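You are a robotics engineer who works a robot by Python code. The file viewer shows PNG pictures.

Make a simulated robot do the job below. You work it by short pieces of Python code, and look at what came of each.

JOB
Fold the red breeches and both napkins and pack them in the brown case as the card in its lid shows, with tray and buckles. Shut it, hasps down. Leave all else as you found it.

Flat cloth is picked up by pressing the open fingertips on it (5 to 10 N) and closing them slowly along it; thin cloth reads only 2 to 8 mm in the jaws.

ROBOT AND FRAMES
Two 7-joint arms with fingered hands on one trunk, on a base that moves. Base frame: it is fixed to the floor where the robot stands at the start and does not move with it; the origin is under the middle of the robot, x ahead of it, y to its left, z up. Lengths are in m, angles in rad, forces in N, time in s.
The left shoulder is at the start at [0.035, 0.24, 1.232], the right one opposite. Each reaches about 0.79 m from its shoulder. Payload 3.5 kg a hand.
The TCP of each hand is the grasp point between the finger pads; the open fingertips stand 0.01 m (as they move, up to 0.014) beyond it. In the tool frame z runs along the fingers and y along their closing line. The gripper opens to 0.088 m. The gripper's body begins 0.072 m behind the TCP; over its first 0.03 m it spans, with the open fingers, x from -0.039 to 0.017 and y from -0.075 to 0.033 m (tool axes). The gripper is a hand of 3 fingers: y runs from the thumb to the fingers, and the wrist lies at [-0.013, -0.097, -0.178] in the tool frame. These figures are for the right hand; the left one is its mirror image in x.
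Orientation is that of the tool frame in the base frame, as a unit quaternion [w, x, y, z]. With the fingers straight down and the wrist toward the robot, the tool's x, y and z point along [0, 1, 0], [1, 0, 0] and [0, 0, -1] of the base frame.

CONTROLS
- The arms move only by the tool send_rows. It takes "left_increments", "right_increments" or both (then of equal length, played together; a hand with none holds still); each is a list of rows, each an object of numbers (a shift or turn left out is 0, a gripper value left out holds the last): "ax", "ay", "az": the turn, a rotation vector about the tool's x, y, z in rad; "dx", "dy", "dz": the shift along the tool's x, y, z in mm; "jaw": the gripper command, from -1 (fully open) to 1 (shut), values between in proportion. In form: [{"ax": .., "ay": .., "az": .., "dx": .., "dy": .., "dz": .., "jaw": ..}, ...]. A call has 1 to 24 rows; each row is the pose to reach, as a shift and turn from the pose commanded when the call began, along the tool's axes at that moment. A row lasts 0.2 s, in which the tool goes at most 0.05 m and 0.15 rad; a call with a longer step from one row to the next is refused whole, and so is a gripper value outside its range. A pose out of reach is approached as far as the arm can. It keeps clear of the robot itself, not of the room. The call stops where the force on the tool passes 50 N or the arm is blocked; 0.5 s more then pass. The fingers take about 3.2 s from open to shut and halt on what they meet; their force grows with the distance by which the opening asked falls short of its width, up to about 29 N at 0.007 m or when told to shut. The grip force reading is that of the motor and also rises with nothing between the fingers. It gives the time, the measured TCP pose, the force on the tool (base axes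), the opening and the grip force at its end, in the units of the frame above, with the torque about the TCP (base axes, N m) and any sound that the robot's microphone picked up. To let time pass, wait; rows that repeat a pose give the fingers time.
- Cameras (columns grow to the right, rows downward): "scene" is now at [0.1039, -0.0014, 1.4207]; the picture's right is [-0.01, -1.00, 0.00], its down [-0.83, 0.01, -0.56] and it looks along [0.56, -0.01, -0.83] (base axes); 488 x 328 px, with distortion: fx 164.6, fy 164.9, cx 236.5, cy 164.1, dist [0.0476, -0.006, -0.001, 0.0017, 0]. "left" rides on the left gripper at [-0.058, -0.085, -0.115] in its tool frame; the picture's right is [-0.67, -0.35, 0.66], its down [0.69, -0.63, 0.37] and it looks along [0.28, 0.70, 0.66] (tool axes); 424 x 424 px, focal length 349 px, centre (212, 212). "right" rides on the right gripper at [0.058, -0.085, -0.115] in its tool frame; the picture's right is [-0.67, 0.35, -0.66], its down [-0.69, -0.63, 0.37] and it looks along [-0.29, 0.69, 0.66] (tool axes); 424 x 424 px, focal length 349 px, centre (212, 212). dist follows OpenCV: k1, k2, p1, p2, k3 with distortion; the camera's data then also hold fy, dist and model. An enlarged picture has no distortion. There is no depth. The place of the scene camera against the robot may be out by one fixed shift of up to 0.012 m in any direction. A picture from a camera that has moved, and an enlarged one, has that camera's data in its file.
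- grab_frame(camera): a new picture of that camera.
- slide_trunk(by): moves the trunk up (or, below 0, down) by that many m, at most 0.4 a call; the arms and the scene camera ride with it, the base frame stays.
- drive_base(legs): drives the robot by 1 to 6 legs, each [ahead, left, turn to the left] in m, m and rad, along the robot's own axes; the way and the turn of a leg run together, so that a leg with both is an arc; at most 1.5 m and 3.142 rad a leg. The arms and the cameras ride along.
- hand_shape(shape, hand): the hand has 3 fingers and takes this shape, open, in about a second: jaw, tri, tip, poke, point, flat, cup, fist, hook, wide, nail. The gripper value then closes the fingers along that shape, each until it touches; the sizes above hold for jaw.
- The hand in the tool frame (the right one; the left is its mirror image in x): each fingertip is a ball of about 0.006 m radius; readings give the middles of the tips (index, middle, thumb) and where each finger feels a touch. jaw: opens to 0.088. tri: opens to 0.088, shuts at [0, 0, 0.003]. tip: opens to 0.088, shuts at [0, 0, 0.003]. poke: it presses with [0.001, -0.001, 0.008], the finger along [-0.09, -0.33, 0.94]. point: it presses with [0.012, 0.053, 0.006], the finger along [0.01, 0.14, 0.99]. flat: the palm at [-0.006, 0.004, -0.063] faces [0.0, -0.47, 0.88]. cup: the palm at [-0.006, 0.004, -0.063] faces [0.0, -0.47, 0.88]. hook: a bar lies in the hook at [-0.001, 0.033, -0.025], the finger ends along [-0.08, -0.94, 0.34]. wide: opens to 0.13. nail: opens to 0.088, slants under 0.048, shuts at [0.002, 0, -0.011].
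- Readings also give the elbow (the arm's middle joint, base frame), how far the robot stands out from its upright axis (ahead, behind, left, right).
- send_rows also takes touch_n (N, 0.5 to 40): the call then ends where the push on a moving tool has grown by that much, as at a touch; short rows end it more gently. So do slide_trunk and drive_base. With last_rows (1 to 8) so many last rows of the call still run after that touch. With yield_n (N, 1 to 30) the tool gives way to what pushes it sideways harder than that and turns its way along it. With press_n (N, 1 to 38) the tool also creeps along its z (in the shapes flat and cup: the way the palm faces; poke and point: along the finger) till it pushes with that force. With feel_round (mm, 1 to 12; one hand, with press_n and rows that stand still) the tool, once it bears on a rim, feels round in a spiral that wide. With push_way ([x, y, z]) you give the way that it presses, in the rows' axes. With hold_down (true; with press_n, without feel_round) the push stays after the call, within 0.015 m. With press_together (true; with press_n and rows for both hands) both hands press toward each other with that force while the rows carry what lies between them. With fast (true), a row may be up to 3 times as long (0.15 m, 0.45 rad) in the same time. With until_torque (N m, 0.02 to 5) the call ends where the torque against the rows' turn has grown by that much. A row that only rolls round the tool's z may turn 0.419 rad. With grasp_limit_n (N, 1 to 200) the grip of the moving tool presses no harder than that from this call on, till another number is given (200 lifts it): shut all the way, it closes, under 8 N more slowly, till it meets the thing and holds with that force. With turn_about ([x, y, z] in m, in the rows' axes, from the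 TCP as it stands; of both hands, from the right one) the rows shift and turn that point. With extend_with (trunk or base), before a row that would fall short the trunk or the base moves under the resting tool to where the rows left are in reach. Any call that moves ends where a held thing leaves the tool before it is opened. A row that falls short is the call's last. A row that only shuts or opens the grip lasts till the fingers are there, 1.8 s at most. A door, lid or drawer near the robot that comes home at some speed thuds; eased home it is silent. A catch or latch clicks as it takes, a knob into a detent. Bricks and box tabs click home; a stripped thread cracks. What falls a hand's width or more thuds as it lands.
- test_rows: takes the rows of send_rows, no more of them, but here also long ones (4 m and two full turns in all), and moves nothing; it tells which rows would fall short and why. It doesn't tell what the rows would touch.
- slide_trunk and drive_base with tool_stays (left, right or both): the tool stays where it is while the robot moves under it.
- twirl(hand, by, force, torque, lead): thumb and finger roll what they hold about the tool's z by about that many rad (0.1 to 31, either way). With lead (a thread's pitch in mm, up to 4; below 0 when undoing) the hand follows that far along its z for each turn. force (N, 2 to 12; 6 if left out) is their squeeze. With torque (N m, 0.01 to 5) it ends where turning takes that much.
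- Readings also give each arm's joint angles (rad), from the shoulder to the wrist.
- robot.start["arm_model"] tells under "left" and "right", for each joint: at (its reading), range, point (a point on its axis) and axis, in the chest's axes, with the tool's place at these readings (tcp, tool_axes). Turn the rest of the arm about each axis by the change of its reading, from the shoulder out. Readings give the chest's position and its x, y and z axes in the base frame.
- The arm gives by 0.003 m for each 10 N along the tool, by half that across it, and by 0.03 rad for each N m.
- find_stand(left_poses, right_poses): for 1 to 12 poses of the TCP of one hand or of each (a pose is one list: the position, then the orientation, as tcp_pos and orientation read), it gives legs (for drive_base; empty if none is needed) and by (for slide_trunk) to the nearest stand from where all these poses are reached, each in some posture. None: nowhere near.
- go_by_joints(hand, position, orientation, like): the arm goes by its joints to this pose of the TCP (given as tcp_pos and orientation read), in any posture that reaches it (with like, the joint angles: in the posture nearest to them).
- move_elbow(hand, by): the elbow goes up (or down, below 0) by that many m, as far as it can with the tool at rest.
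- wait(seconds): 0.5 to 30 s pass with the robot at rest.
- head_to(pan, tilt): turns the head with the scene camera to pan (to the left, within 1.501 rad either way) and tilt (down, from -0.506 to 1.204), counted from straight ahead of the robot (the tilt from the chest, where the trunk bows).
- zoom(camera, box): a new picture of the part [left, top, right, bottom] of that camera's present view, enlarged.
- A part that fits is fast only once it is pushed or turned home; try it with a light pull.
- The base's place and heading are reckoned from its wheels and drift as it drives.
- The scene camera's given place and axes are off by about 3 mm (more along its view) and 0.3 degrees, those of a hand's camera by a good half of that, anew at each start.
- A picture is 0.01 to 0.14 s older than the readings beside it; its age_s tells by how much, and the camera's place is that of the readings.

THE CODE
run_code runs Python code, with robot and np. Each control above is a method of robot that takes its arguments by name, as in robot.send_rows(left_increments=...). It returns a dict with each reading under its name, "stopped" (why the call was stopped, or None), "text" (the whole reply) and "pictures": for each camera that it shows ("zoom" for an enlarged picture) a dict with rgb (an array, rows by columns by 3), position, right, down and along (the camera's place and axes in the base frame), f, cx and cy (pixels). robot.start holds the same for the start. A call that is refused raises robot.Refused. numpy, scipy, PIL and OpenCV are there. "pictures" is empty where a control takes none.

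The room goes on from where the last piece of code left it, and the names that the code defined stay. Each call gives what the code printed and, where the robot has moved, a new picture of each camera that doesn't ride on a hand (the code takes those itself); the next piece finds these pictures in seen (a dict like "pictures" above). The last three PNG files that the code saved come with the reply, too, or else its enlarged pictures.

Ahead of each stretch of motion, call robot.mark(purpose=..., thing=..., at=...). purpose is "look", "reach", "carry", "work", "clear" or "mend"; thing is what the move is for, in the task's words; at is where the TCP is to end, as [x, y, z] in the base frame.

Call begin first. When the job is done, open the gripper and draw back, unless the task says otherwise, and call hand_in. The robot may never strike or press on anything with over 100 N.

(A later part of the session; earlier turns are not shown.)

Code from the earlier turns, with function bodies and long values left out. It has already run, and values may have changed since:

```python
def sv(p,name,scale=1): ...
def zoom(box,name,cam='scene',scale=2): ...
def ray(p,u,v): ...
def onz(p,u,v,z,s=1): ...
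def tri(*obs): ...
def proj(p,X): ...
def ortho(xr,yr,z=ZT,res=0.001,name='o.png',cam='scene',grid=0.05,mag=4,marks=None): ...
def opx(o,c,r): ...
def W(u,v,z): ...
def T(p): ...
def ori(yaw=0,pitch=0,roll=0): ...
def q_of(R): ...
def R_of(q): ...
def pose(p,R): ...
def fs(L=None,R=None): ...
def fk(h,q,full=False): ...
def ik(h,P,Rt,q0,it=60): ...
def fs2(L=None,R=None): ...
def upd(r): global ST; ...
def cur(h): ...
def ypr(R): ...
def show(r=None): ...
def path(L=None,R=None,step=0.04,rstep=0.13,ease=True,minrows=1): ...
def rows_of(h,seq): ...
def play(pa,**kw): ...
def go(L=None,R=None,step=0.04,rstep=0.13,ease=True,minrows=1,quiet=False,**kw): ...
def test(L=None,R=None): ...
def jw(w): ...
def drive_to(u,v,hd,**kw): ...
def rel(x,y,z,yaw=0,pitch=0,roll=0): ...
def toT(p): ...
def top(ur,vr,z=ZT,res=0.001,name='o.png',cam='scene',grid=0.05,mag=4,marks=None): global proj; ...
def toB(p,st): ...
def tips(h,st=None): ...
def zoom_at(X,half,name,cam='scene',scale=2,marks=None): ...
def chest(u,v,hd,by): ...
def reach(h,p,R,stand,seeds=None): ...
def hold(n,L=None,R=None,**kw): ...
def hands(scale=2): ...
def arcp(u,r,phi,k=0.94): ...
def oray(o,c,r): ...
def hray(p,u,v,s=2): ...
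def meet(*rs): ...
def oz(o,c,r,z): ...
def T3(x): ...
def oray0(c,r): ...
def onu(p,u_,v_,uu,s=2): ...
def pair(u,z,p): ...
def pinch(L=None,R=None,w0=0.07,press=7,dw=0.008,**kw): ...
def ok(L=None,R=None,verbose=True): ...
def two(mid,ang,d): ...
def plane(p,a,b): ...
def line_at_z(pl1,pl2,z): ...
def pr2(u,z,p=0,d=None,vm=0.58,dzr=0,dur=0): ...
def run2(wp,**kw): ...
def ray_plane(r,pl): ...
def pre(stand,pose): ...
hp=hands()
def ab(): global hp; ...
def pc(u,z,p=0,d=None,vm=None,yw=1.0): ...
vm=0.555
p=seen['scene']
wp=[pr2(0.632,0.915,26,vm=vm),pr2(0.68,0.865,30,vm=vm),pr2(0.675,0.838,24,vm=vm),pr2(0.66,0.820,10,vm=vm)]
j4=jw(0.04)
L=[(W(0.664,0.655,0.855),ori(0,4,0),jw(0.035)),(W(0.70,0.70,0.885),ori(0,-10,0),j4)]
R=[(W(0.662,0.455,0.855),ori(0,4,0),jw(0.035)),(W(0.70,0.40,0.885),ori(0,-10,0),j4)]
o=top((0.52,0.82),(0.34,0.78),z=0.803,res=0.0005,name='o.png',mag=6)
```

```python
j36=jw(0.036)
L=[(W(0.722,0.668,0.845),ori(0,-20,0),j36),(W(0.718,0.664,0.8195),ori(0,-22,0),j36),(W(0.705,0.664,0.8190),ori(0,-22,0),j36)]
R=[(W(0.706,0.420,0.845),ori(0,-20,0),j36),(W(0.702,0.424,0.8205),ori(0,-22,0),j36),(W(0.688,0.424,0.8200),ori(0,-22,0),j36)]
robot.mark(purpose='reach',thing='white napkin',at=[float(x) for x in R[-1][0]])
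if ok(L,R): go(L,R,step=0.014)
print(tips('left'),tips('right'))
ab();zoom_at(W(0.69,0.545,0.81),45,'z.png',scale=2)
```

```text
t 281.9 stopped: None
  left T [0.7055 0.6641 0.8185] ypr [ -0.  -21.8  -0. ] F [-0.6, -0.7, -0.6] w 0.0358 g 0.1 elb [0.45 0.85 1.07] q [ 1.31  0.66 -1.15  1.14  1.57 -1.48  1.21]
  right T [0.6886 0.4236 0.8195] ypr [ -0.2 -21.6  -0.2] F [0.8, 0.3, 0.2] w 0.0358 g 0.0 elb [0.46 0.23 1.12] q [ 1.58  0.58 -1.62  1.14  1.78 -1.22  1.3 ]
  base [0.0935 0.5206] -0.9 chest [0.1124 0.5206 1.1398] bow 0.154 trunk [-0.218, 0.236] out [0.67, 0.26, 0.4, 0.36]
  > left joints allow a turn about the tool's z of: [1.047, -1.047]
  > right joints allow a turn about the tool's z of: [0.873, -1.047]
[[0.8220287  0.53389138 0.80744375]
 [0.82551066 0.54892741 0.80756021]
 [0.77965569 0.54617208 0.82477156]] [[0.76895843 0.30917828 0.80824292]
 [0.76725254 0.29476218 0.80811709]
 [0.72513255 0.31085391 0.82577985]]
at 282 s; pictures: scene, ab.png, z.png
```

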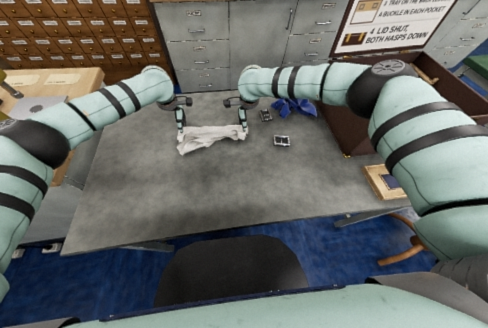

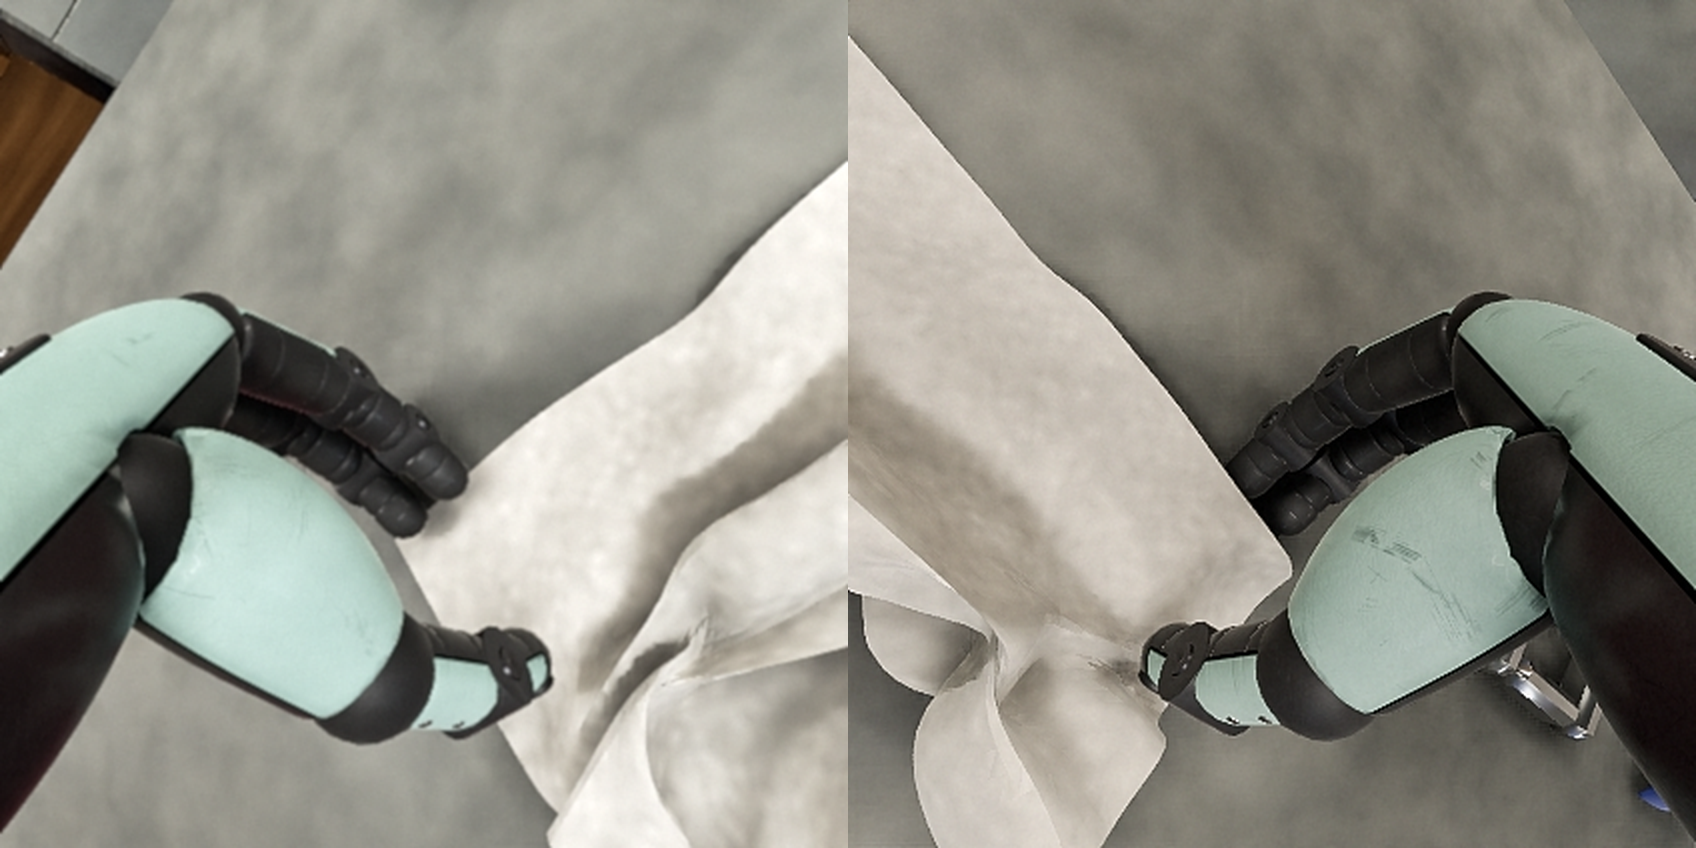

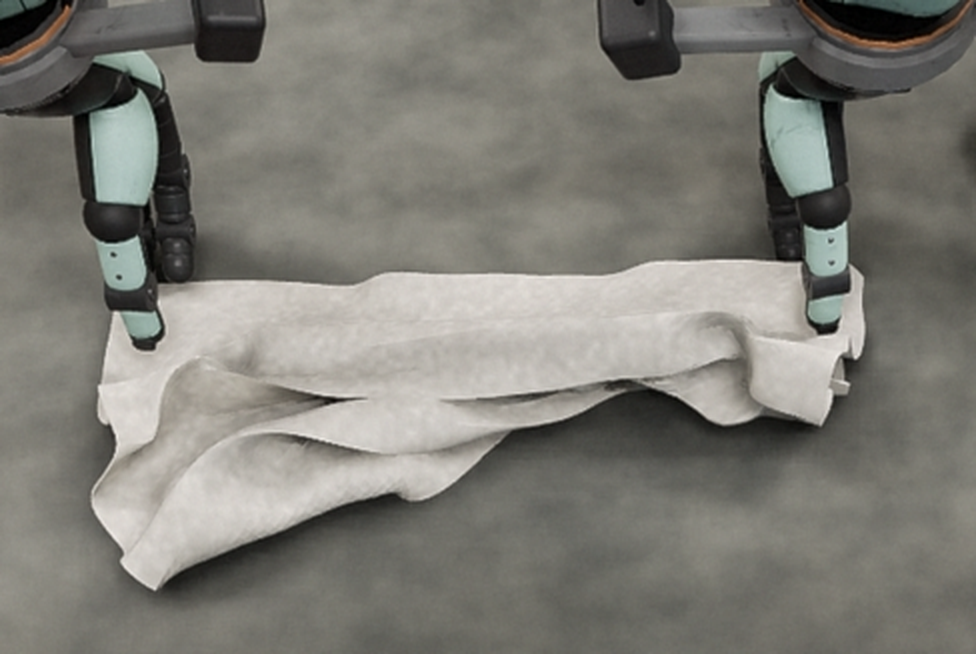

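```python
j3=jw(0.030)
L=[(W(0.706,0.663,0.819),ori(0,-12,0),j3),(W(0.7045,0.663,0.815),ori(0,-2,0),j3)]
R=[(W(0.687,0.425,0.8185),ori(0,-22,0),jw(0.022)),(W(0.685,0.425,0.8160),ori(0,-22,0),jw(0.008))]
go(L,R,step=0.003,rstep=0.07,ease=False)
hold(1,R=1)
hold(5,L=True,press_n=9)
ab()
```

```text
t 283.4 stopped: None
  left T [0.7042 0.663  0.8155] ypr [ 0.1 -2.1 -0. ] F [-0.5, -0.7, -0.4] w 0.0307 g 0.0 elb [0.43 0.89 1.06] q [ 1.21  0.78 -1.2   1.5   1.09 -1.29  1.51]
  right T [0.6852 0.425  0.8161] ypr [ -0.2 -22.2  -0.2] F [0.5, -0.2, 1.2] w 0.0074 g 12.0 elb [0.46 0.23 1.12] q [ 1.57  0.57 -1.62  1.13  1.78 -1.22  1.3 ]
  base [0.0935 0.5206] -0.9 chest [0.1117 0.5207 1.1406] bow 0.153 trunk [-0.218, 0.236] out [0.66, 0.26, 0.44, 0.36]
  > left joints allow a turn about the tool's z of: [1.745, -1.571]
  > right joints allow a turn about the tool's z of: [0.873, -1.047]
t 284.2 stopped: None
  left T [0.7044 0.6629 0.8155] ypr [ 0.1 -2.2  0.1] F [-0.4, -0.7, -0.4] w 0.0307 g 0.1 elb [0.43 0.89 1.06] q [ 1.21  0.78 -1.2   1.5   1.09 -1.29  1.51]
  right T [0.6855 0.425  0.8162] ypr [ -0.2 -22.2  -0.2] F [0.5, -0.3, 1.2] w 0.0035 g 28.5 elb [0.46 0.23 1.12] q [ 1.57  0.57 -1.62  1.14  1.78 -1.22  1.3 ]
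  base [0.0935 0.5206] -0.9 chest [0.112  0.5207 1.1406] bow 0.153 trunk [-0.218, 0.236] out [0.66, 0.26, 0.44, 0.36]
  > left_mean force: [-0.4, -0.69, -0.33]
  > right_mean force: [0.55, -0.33, 1.18]
  > right joints allow a turn about the tool's z of: [0.873, -1.047]
t 285.8 stopped: None
  left T [0.7046 0.6623 0.8103] ypr [ 0.1 -1.6 -0.1] F [0.3, -0.2, 10.8] w 0.0301 g 0.0 elb [0.43 0.89 1.05] q [ 1.2   0.78 -1.2   1.48  1.06 -1.27  1.51]
  right T [0.6844 0.4251 0.8158] ypr [ -0.3 -22.2  -0.1] F [0.2, -0.6, 2.2] w 0.0 g 28.9 elb [0.46 0.23 1.12] q [ 1.57  0.56 -1.62  1.13  1.78 -1.22  1.29]
  base [0.0935 0.5206] -0.9 chest [0.1104 0.5204 1.1407] bow 0.152 trunk [-0.218, 0.236] out [0.66, 0.26, 0.44, 0.36]
  > left_mean force: [-0.03, -0.48, 6.97]
  > right_mean force: [0.25, -0.21, 1.75]
  > left joints allow a turn about the tool's z of: [1.745, -1.571]
at 286 s; pictures: scene, ab.png
```

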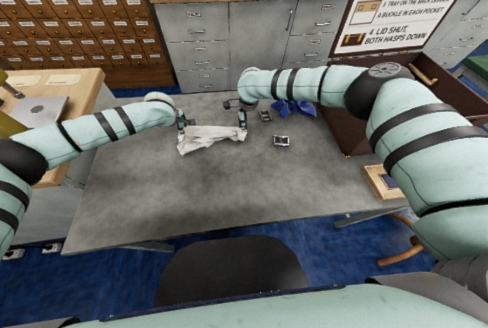

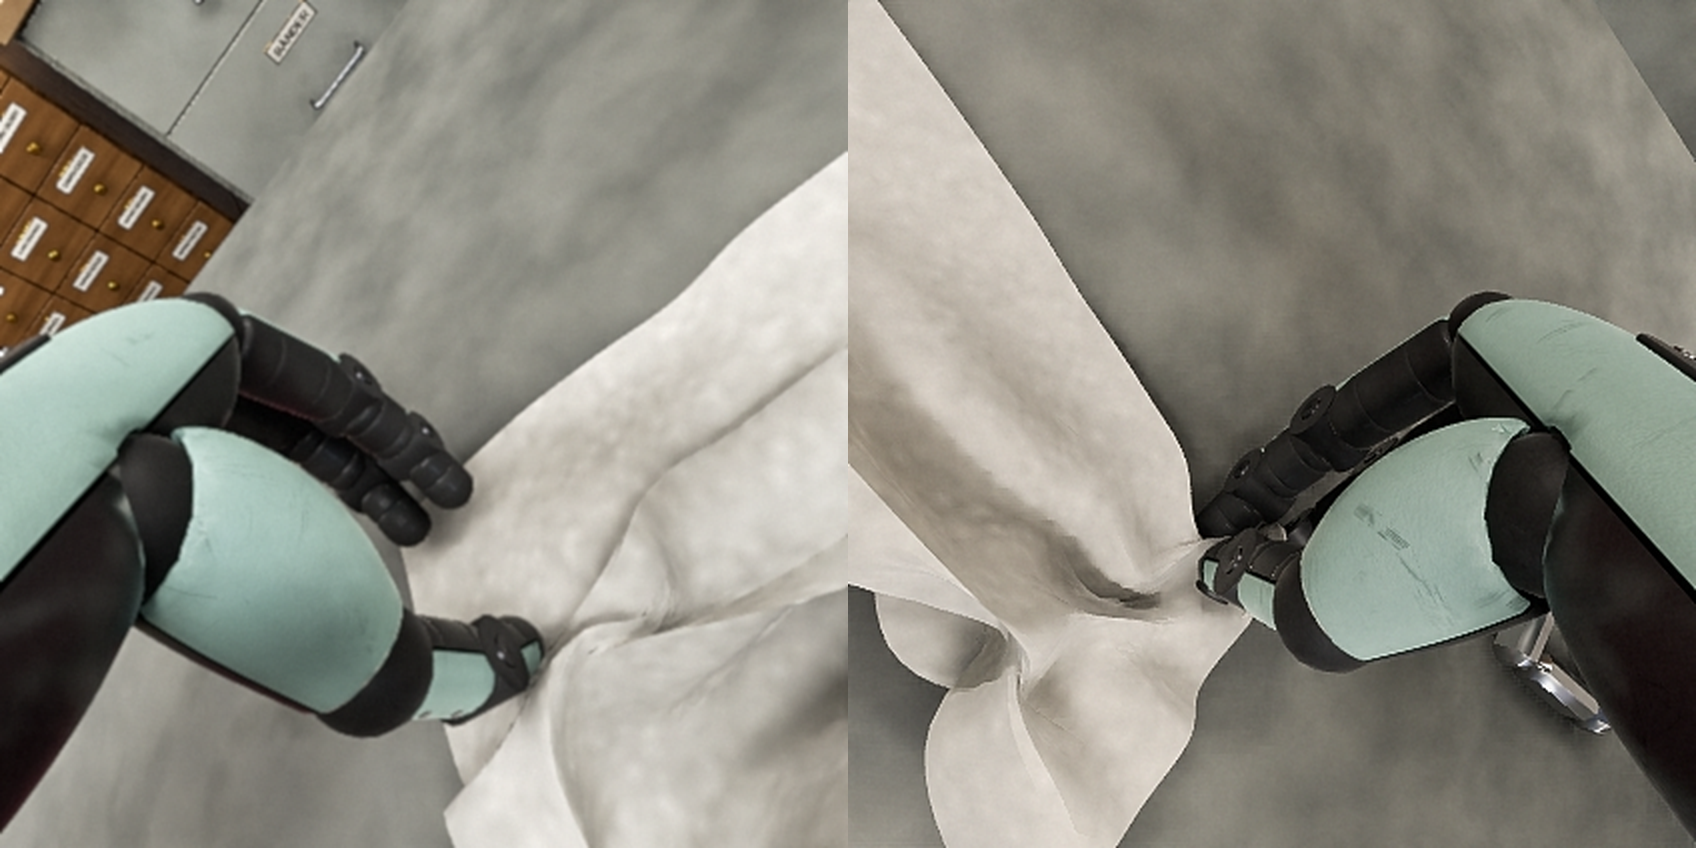

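```python
r=hold(2,L=1,press_n=9)
L=[(W(0.69,0.668,0.88),ori(0,-6,0))];R=[(W(0.685,0.420,0.88),ori(0,-12,0))]
robot.mark(purpose='carry',thing='white napkin',at=[float(x) for x in W(0.63,0.415,1.13)])
go(L,R,step=0.02)
ab();zoom_at(W(0.67,0.545,0.84),50,'z.png',scale=2)
```

```text
t 288.3 stopped: None
  left T [0.7043 0.662  0.809 ] ypr [ 0.1 -2.   0. ] F [-0.3, -1.2, 7.0] w 0.0 g 29.4 elb [0.43 0.89 1.05] q [ 1.2   0.78 -1.2   1.48  1.07 -1.27  1.5 ]
  right T [0.6847 0.4249 0.816 ] ypr [ -0.2 -22.1  -0.2] F [-0.8, 0.1, 0.6] w 0.0 g 29.3 elb [0.46 0.23 1.12] q [ 1.57  0.57 -1.62  1.13  1.78 -1.22  1.3 ]
  base [0.0935 0.5206] -0.9 chest [0.111  0.5202 1.1406] bow 0.152 trunk [-0.218, 0.236] out [0.65, 0.26, 0.44, 0.36]
  > left_mean force: [-0.54, -0.98, 7.15]
  > right_mean force: [-0.83, 0.07, 0.6]
  > left joints allow a turn about the tool's z of: [1.745, -1.571]
t 289.8 stopped: None
  left T [0.6896 0.6683 0.8764] ypr [ 0.1 -5.9  0.3] F [-0.9, -0.4, -1.3] w 0.0 g 3.3 elb [0.43 0.9  1.09] q [ 1.29  0.87 -1.16  1.6   1.32 -1.46  1.52]
  right T [0.6857 0.42   0.8799] ypr [  0.3 -12.3  -0.1] F [-0.6, -0.6, 0.6] w 0.0 g 29.1 elb [0.45 0.2  1.17] q [ 1.7   0.73 -1.66  1.43  1.62 -1.19  1.51]
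  base [0.0935 0.5206] -0.9 chest [0.1115 0.5207 1.1414] bow 0.152 trunk [-0.218, 0.236] out [0.64, 0.26, 0.46, 0.39]
  > left joints allow a turn about the tool's z of: [1.92, -1.745]
  > right joints allow a turn about the tool's z of: [1.396, -1.571]
at 292 s; pictures: scene, ab.png, z.png
```

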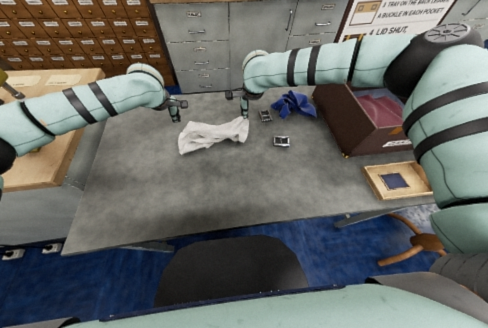

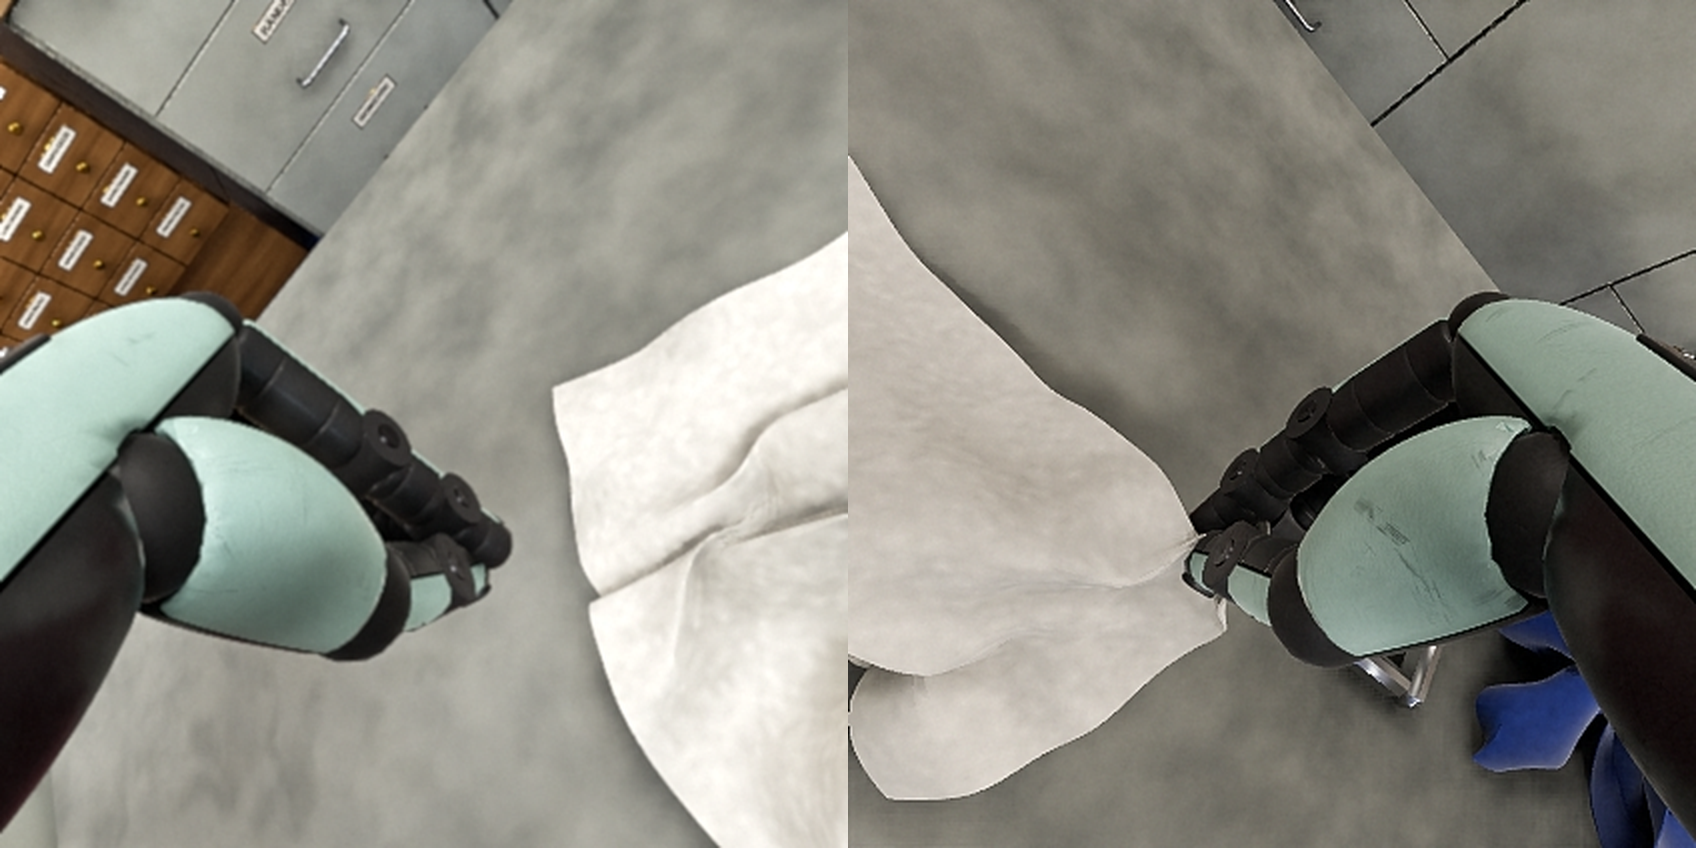

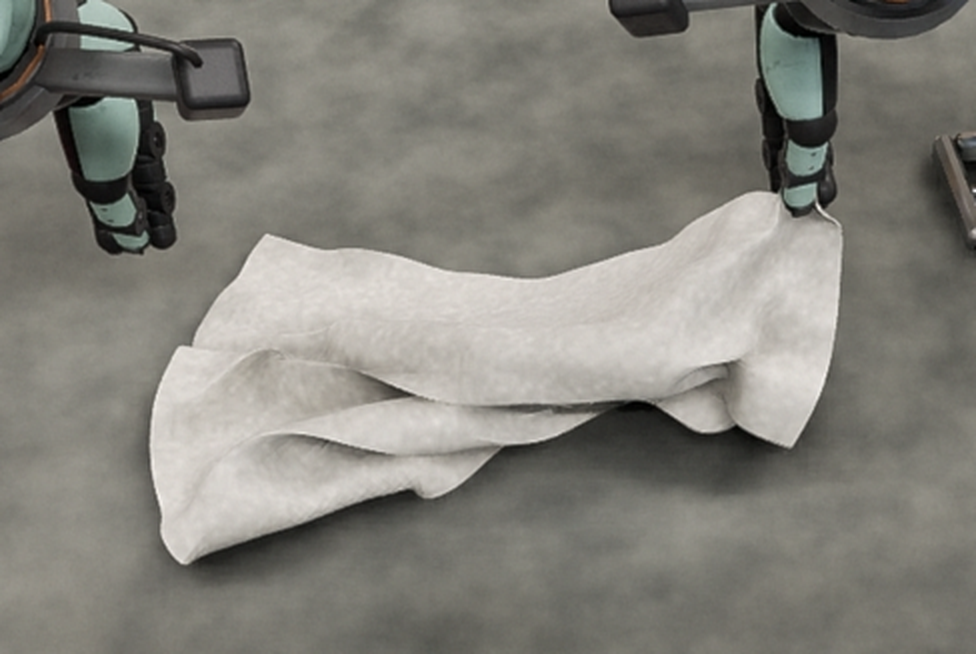

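```python
o=top((0.56,0.82),(0.50,0.78),z=0.801,res=0.0003,name='o.png',mag=6)
for px in [(553,388),(600,592),(640,350),(700,305)]:
    o_,d_=hray(hp['left'],*px);print(px,[(o_+d_*(z-o_[2])/d_[2]).round(4).tolist() for z in (0.80,0.81)])
```

```text
(553, 388) [[0.7594, 0.6414, 0.8], [0.7523, 0.6398, 0.81]]
(600, 592) [[0.6937, 0.6698, 0.8], [0.6899, 0.6668, 0.81]]
(640, 350) [[0.7461, 0.612, 0.8], [0.7397, 0.6119, 0.81]]
(700, 305) [[0.743, 0.5898, 0.8], [0.7367, 0.5908, 0.81]]
at 294 s; pictures: o.png
```

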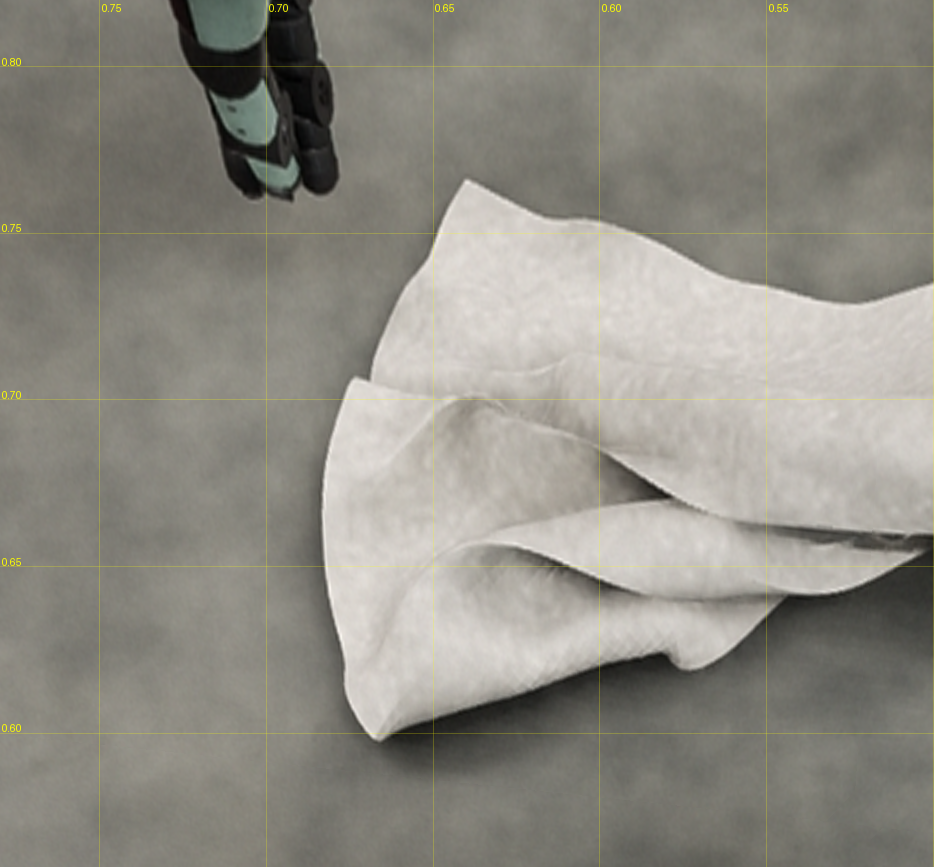

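```python
j42=jw(0.042)
L=[(W(0.715,0.643,0.85),ori(-16,-2,0),j42),(W(0.7215,0.6365,0.822),ori(-22,0,0),j42),(W(0.7215,0.6365,0.815),ori(-22,0,0),j42)]
robot.mark(purpose='mend',thing='white napkin',at=[float(x) for x in L[-1][0]])
if ok(L,None):
    go(L,None,step=0.012)
    r=hold(6,L=True,press_n=10)
    print([l for l in r['text'].split('\n') if 'fingertips' in l])
    ab()
```

```text
t 295.8 stopped: None
  left T [0.7214 0.637  0.8147] ypr [-22.1  -0.1  -0.4] F [-0.2, -0.8, -0.8] w 0.0419 g 0.0 elb [0.43 0.88 1.05] q [ 1.19  0.74 -1.14  1.37  1.17 -1.    0.9 ]
  right T [0.6856 0.4199 0.8796] ypr [  0.3 -12.3  -0.1] F [-0.6, -0.5, 0.6] w 0.0 g 28.6 elb [0.45 0.2  1.17] q [ 1.69  0.73 -1.66  1.43  1.62 -1.19  1.51]
  base [0.0935 0.5206] -0.9 chest [0.1115 0.5206 1.1414] bow 0.152 trunk [-0.218, 0.236] out [0.68, 0.26, 0.43, 0.39]
  > left joints allow a turn about the tool's z of: [1.222, -1.745]
t 297.2 stopped: None
  left T [0.722  0.636  0.8094] ypr [-22.    0.1  -0.3] F [0.1, -0.8, 9.9] w 0.0432 g 0.1 elb [0.43 0.88 1.04] q [ 1.18  0.73 -1.14  1.35  1.16 -0.99  0.89]
  right T [0.6849 0.4198 0.8799] ypr [  0.3 -12.3  -0.1] F [0.8, 1.5, -1.1] w 0.0 g 28.7 elb [0.45 0.2  1.17] q [ 1.69  0.72 -1.66  1.42  1.62 -1.19  1.5 ]
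  base [0.0935 0.5206] -0.9 chest [0.11   0.5204 1.1416] bow 0.15 trunk [-0.218, 0.236] out [0.69, 0.26, 0.43, 0.39]
  > left_mean force: [0.01, -1.12, 6.97]
  > right_mean force: [0.19, 0.68, -0.13]
  > left joints allow a turn about the tool's z of: [1.222, -1.745]
['left_fingertips: [[-0.0046, 0.0271, 0.003], [0.0084, 0.0272, 0.0028], [0.0005, -0.0278, 0.0019]]', 'right_fingertips: [[0.0055, 0.0073, 0.0051], [-0.0064, 0.0001, 0.0009], [0.0032, -0.0028, 0.0008]]']
at 297 s; pictures: scene, ab.png
```

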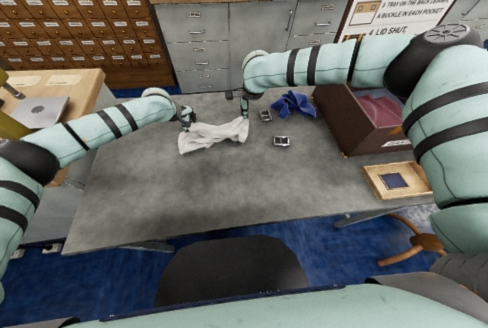

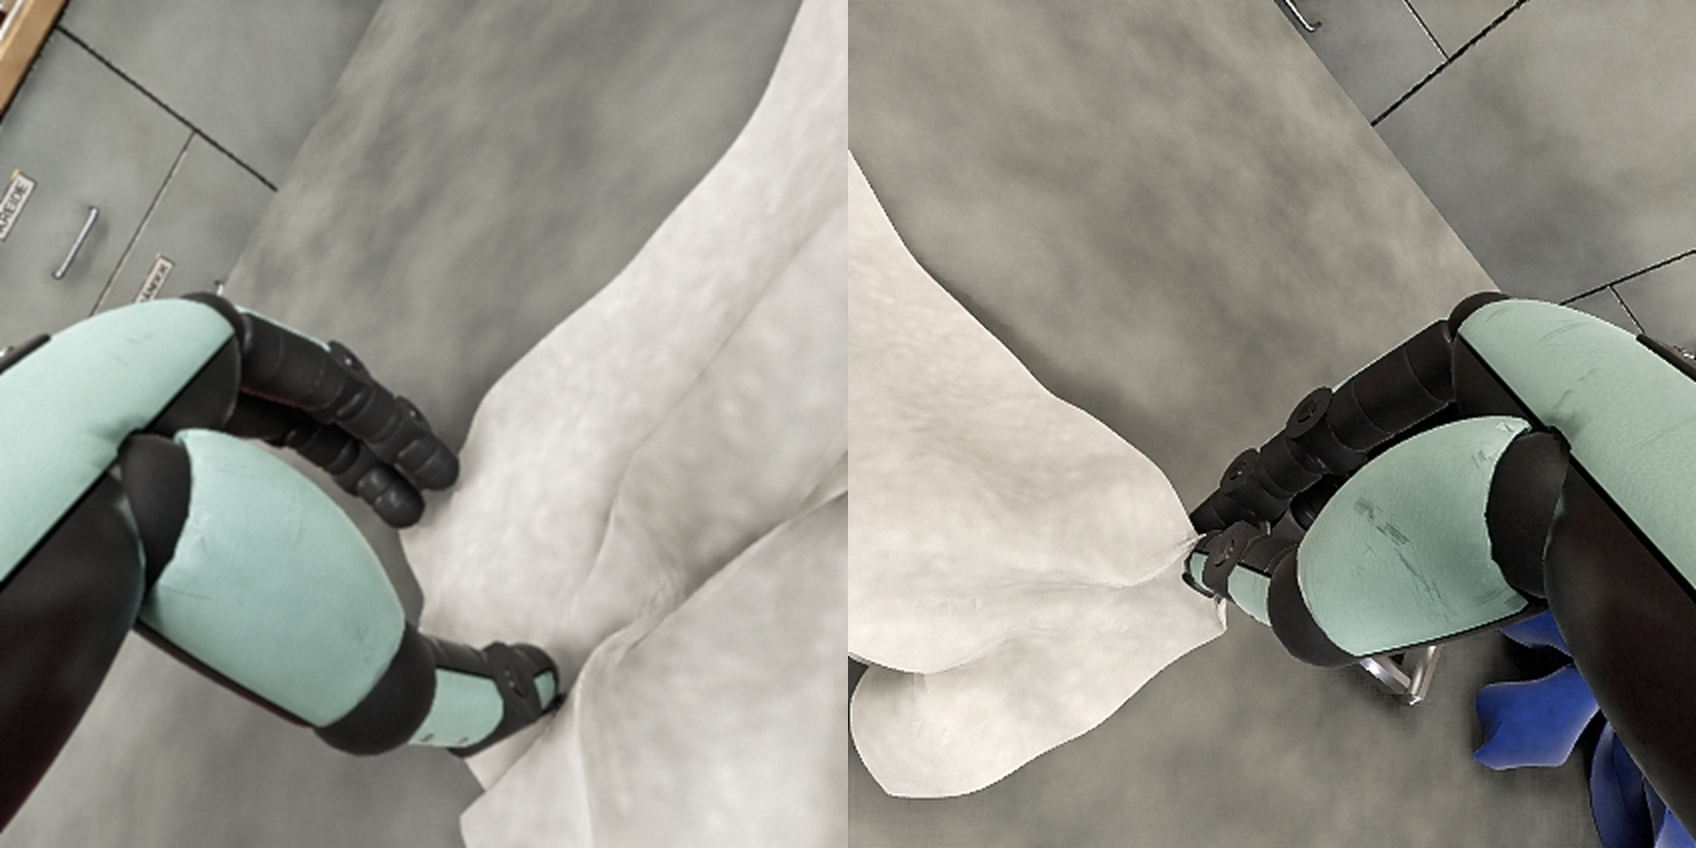

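```python
print([k for k in r.keys()]);print(r['text'][:1500])
z=robot.zoom(camera='left',box=[170,200,270,300])['pictures']['zoom'];sv(z,'z.png',2)
```

```text
['stopped', 'text', 't', 'left_tcp_pos', 'left_orientation', 'left_force', 'left_mean force', 'left_torque', 'left_width', 'left_grip_force', 'left_shape', 'left_fingertips', 'left_joint angles', 'left_elbow', 'right_tcp_pos', 'right_orientation', 'right_force', 'right_mean force', 'right_torque', 'right_width', 'right_grip_force', 'right_shape', 'right_fingertips', 'right_joint angles', 'right_elbow', "left joints allow a turn about the tool's z of", 'trunk travel left (down, up)', 'robot x, y, heading', 'stands out', 'chest position', 'chest axes', 'head pan, tilt', 'pictures']
t: 297.2
left_tcp_pos: [0.8146, 0.512, 0.8094]
left_orientation: [0.002, 0.871, 0.491, -0.002]
left_force: [0.1, -0.8, 9.9]
left_mean force: [0.01, -1.12, 6.97]
left_torque: [-0.02, 0.07, 0.27]
left_width: 0.0432
left_grip_force: 0.1
left_shape: jaw
left_fingertips: [[-0.0046, 0.0271, 0.003], [0.0084, 0.0272, 0.0028], [0.0005, -0.0278, 0.0019]]
left_joint angles: [1.18, 0.73, -1.14, 1.347, 1.157, -0.99, 0.892]
left_elbow: [0.563, 0.798, 1.044]
right_tcp_pos: [0.7433, 0.3046, 0.8799]
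right_orientation: [-0.081, 0.755, 0.646, -0.07]
right_force: [0.8, 1.5, -1.1]
right_mean force: [0.19, 0.68, -0.13]
right_torque: [-0.17, 0.16, 0.02]
right_width: 0.0
right_grip_force: 28.7
right_shape: jaw
right_fingertips: [[0.0055, 0.0073, 0.0051], [-0.0064, 0.0001, 0.0009], [0.0032, -0.0028, 0.0008]]
right_joint angles: [1.693, 0.724, -1.662, 1.424, 1.623, -1.187, 1.504]
right_elbow: [0.48, 0.122, 1.172]
left joints allow a turn about the tool's z of: [1.222, -1.745]
trunk travel left (down, up): [-0.218, 0.236]
robot x, y, heading: [0.1757, 0.4989, -0.176]
stands out: [0.69, 0.26, 0.43, 0.39]
chest position: [0.192, 0.496, 1.1416]
chest axes: [[0.9731, -0.1749, -0.1498], [0.1769, 0.9842, 0.0], [0.1475, -0.0265, 0.9887]]
head pan, tilt: [-0.099, 0.901]
at 297 s; pictures: z.png
```

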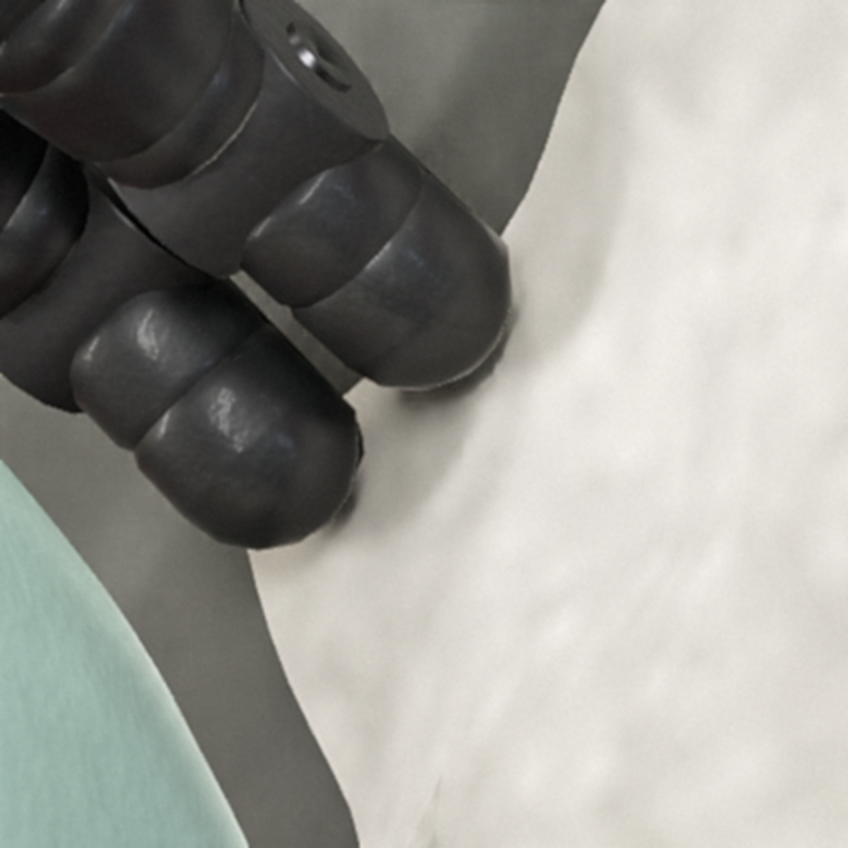

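```python
r=hold(2,L=1,press_n=10)
print([l for l in r['text'].split('\n') if 'fingertips' in l])
ab()
```

```text
t 300.1 stopped: None
  left T [0.7217 0.636  0.8098] ypr [-22.1  -0.   -0.3] F [-0.5, -0.3, 9.4] w 0.0 g 28.9 elb [0.43 0.88 1.04] q [ 1.18  0.73 -1.14  1.35  1.16 -0.99  0.89]
  right T [0.685  0.4198 0.8803] ypr [  0.3 -12.3  -0.1] F [-0.5, -1.3, -0.4] w 0.0 g 28.9 elb [0.45 0.2  1.17] q [ 1.69  0.72 -1.66  1.43  1.62 -1.19  1.5 ]
  base [0.0935 0.5206] -0.9 chest [0.1102 0.5204 1.1416] bow 0.151 trunk [-0.218, 0.236] out [0.67, 0.26, 0.43, 0.39]
  > left_mean force: [-1.6, -0.23, 9.17]
  > right_mean force: [-0.58, -1.19, -0.43]
  > left joints allow a turn about the tool's z of: [1.222, -1.745]
['left_fingertips: [[-0.0046, 0.0006, 0.0028], [0.0093, 0.0006, 0.0033], [-0.0007, -0.0103, 0.0027]]', 'right_fingertips: [[0.0055, 0.0073, 0.0051], [-0.0064, 0.0001, 0.0009], [0.0032, -0.0028, 0.0008]]']
at 300 s; pictures: scene, ab.png
```

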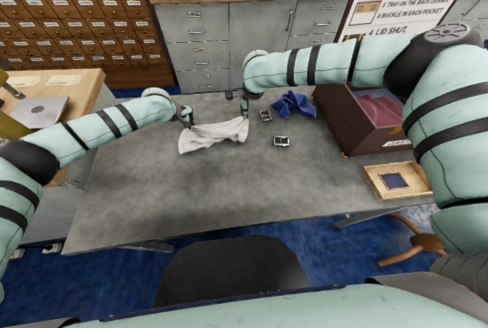

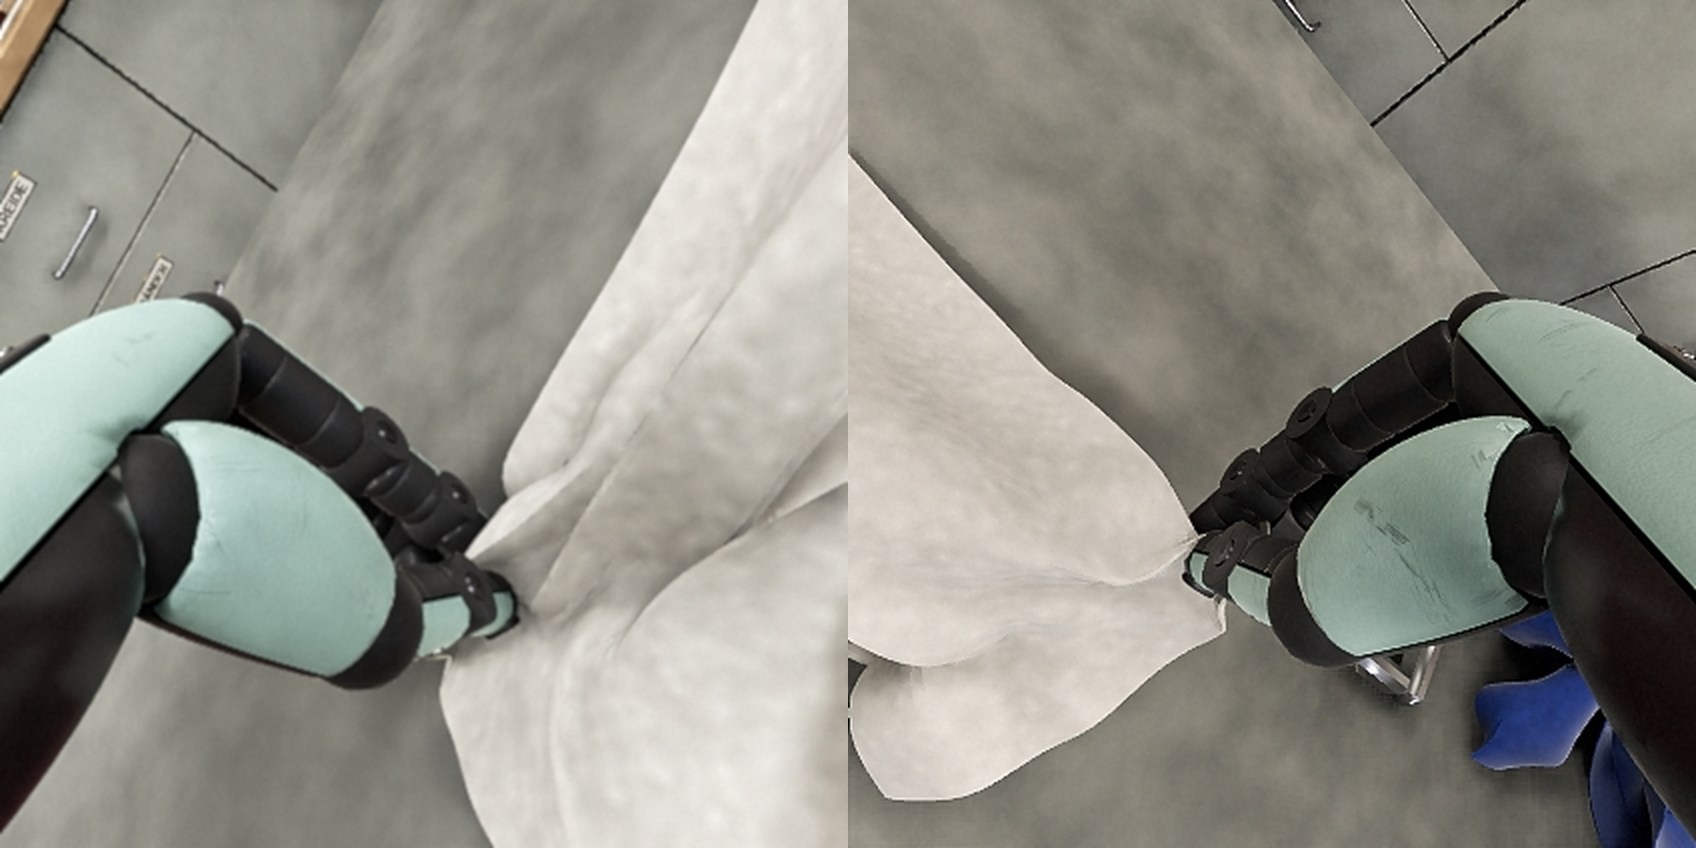

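```python
L=[(W(0.70,0.648,0.875),ori(-12,-4,0)),(W(0.67,0.662,1.0),ori(-2,-6,0)),(W(0.64,0.664,1.125),ori(0,-8,0))]
R=[(W(0.685,0.420,0.895),ori(0,-12,0)),(W(0.668,0.418,1.025),ori(0,-10,0)),(W(0.64,0.418,1.15),ori(0,-8,0))]
robot.mark(purpose='carry',thing='white napkin',at=[float(x) for x in R[-1][0]])
if ok(L,R):
    go(L,R,step=0.03)
    ab();zoom_at(W(0.63,0.545,1.0),90,'z.png',scale=2)
```

```text
t 303.1 stopped: None
  left T [0.6399 0.6645 1.1207] ypr [-0.  -8.2 -0.3] F [-1.4, -1.8, -1.2] w 0.0 g 29.6 elb [0.42 0.91 1.23] q [ 1.77  1.06 -1.08  1.71  2.03 -1.93  1.68]
  right T [0.6396 0.4168 1.1493] ypr [-0.2 -8.2  0.3] F [0.1, 1.2, -0.5] w 0.0 g 28.3 elb [0.4  0.17 1.32] q [ 2.18  0.96 -1.56  1.58  2.14 -1.61  1.56]
  base [0.0935 0.5206] -0.9 chest [0.1112 0.5206 1.1407] bow 0.152 trunk [-0.218, 0.236] out [0.6, 0.26, 0.46, 0.41]
  > left joints allow a turn about the tool's z of: [1.745, -1.396]
  > right joints allow a turn about the tool's z of: [1.222, -1.745]
at 305 s; pictures: scene, ab.png, z.png
```

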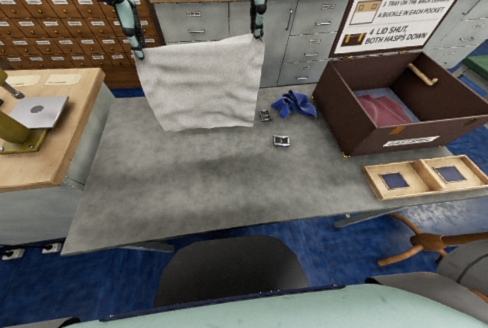

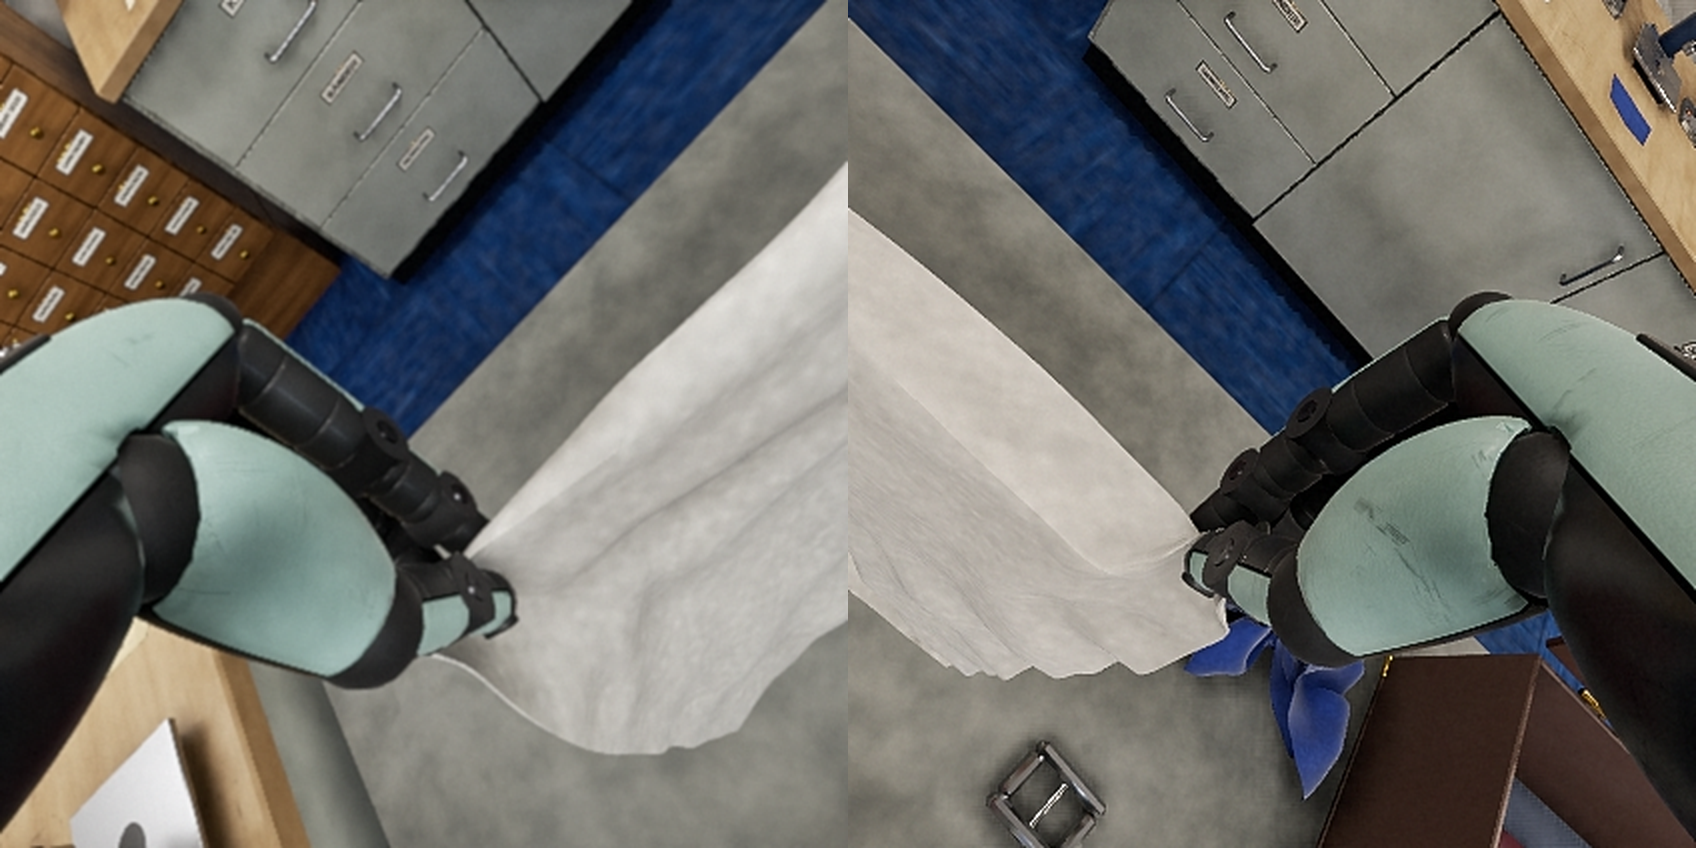

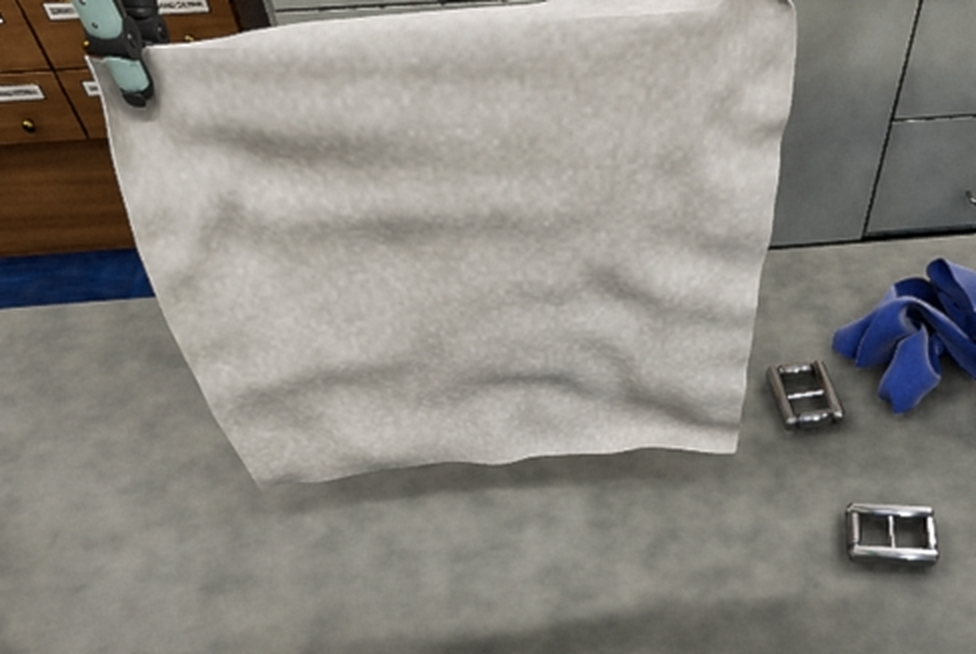

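```python
z=zoom_at(W(0.63,0.545,1.0),90,'z.png',scale=2)
zt=toT(z)
for nm,px in dict(BL=(258,487),BR=(736,453),BM=(500,463),TL=(85,55),TR=(795,10),ML=(160,300),MR=(768,250)).items():
    print(nm,[onu(z,*px,uu).tolist() for uu in (0.62,0.635,0.65)])
for c,px in (('left',(640,755)),('left',(745,725)),('right',(1140-848,675)),('right',(1000-848,680))):
    o_,d_=hray(hp[c],*px);print(c,px,[(o_+d_*(zz-o_[2])/d_[2]).round(3).tolist() for zz in (1.05,0.95,0.88)])
```

```text
BL [[0.62, 0.692, 0.901], [0.635, 0.699, 0.885], [0.65, 0.707, 0.868]]
BR [[0.62, 0.406, 0.899], [0.635, 0.402, 0.882], [0.65, 0.398, 0.866]]
BM [[0.62, 0.549, 0.906], [0.635, 0.551, 0.89], [0.65, 0.553, 0.873]]
TL [[0.62, 0.671, 1.137], [0.635, 0.678, 1.13], [0.65, 0.684, 1.123]]
TR [[0.62, 0.408, 1.142], [0.635, 0.404, 1.135], [0.65, 0.4, 1.128]]
ML [[0.62, 0.691, 1.032], [0.635, 0.698, 1.021], [0.65, 0.705, 1.01]]
MR [[0.62, 0.405, 1.039], [0.635, 0.4, 1.028], [0.65, 0.396, 1.017]]
left (640, 755) [[0.599, 0.681, 1.05], [0.612, 0.718, 0.95], [0.621, 0.744, 0.88]]
left (745, 725) [[0.591, 0.653, 1.05], [0.6, 0.676, 0.95], [0.606, 0.693, 0.88]]
right (292, 675) [[0.635, 0.382, 1.05], [0.663, 0.34, 0.95], [0.683, 0.311, 0.88]]
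right (152, 680) [[0.609, 0.419, 1.05], [0.625, 0.394, 0.95], [0.637, 0.377, 0.88]]
at 308 s; pictures: z.png
```

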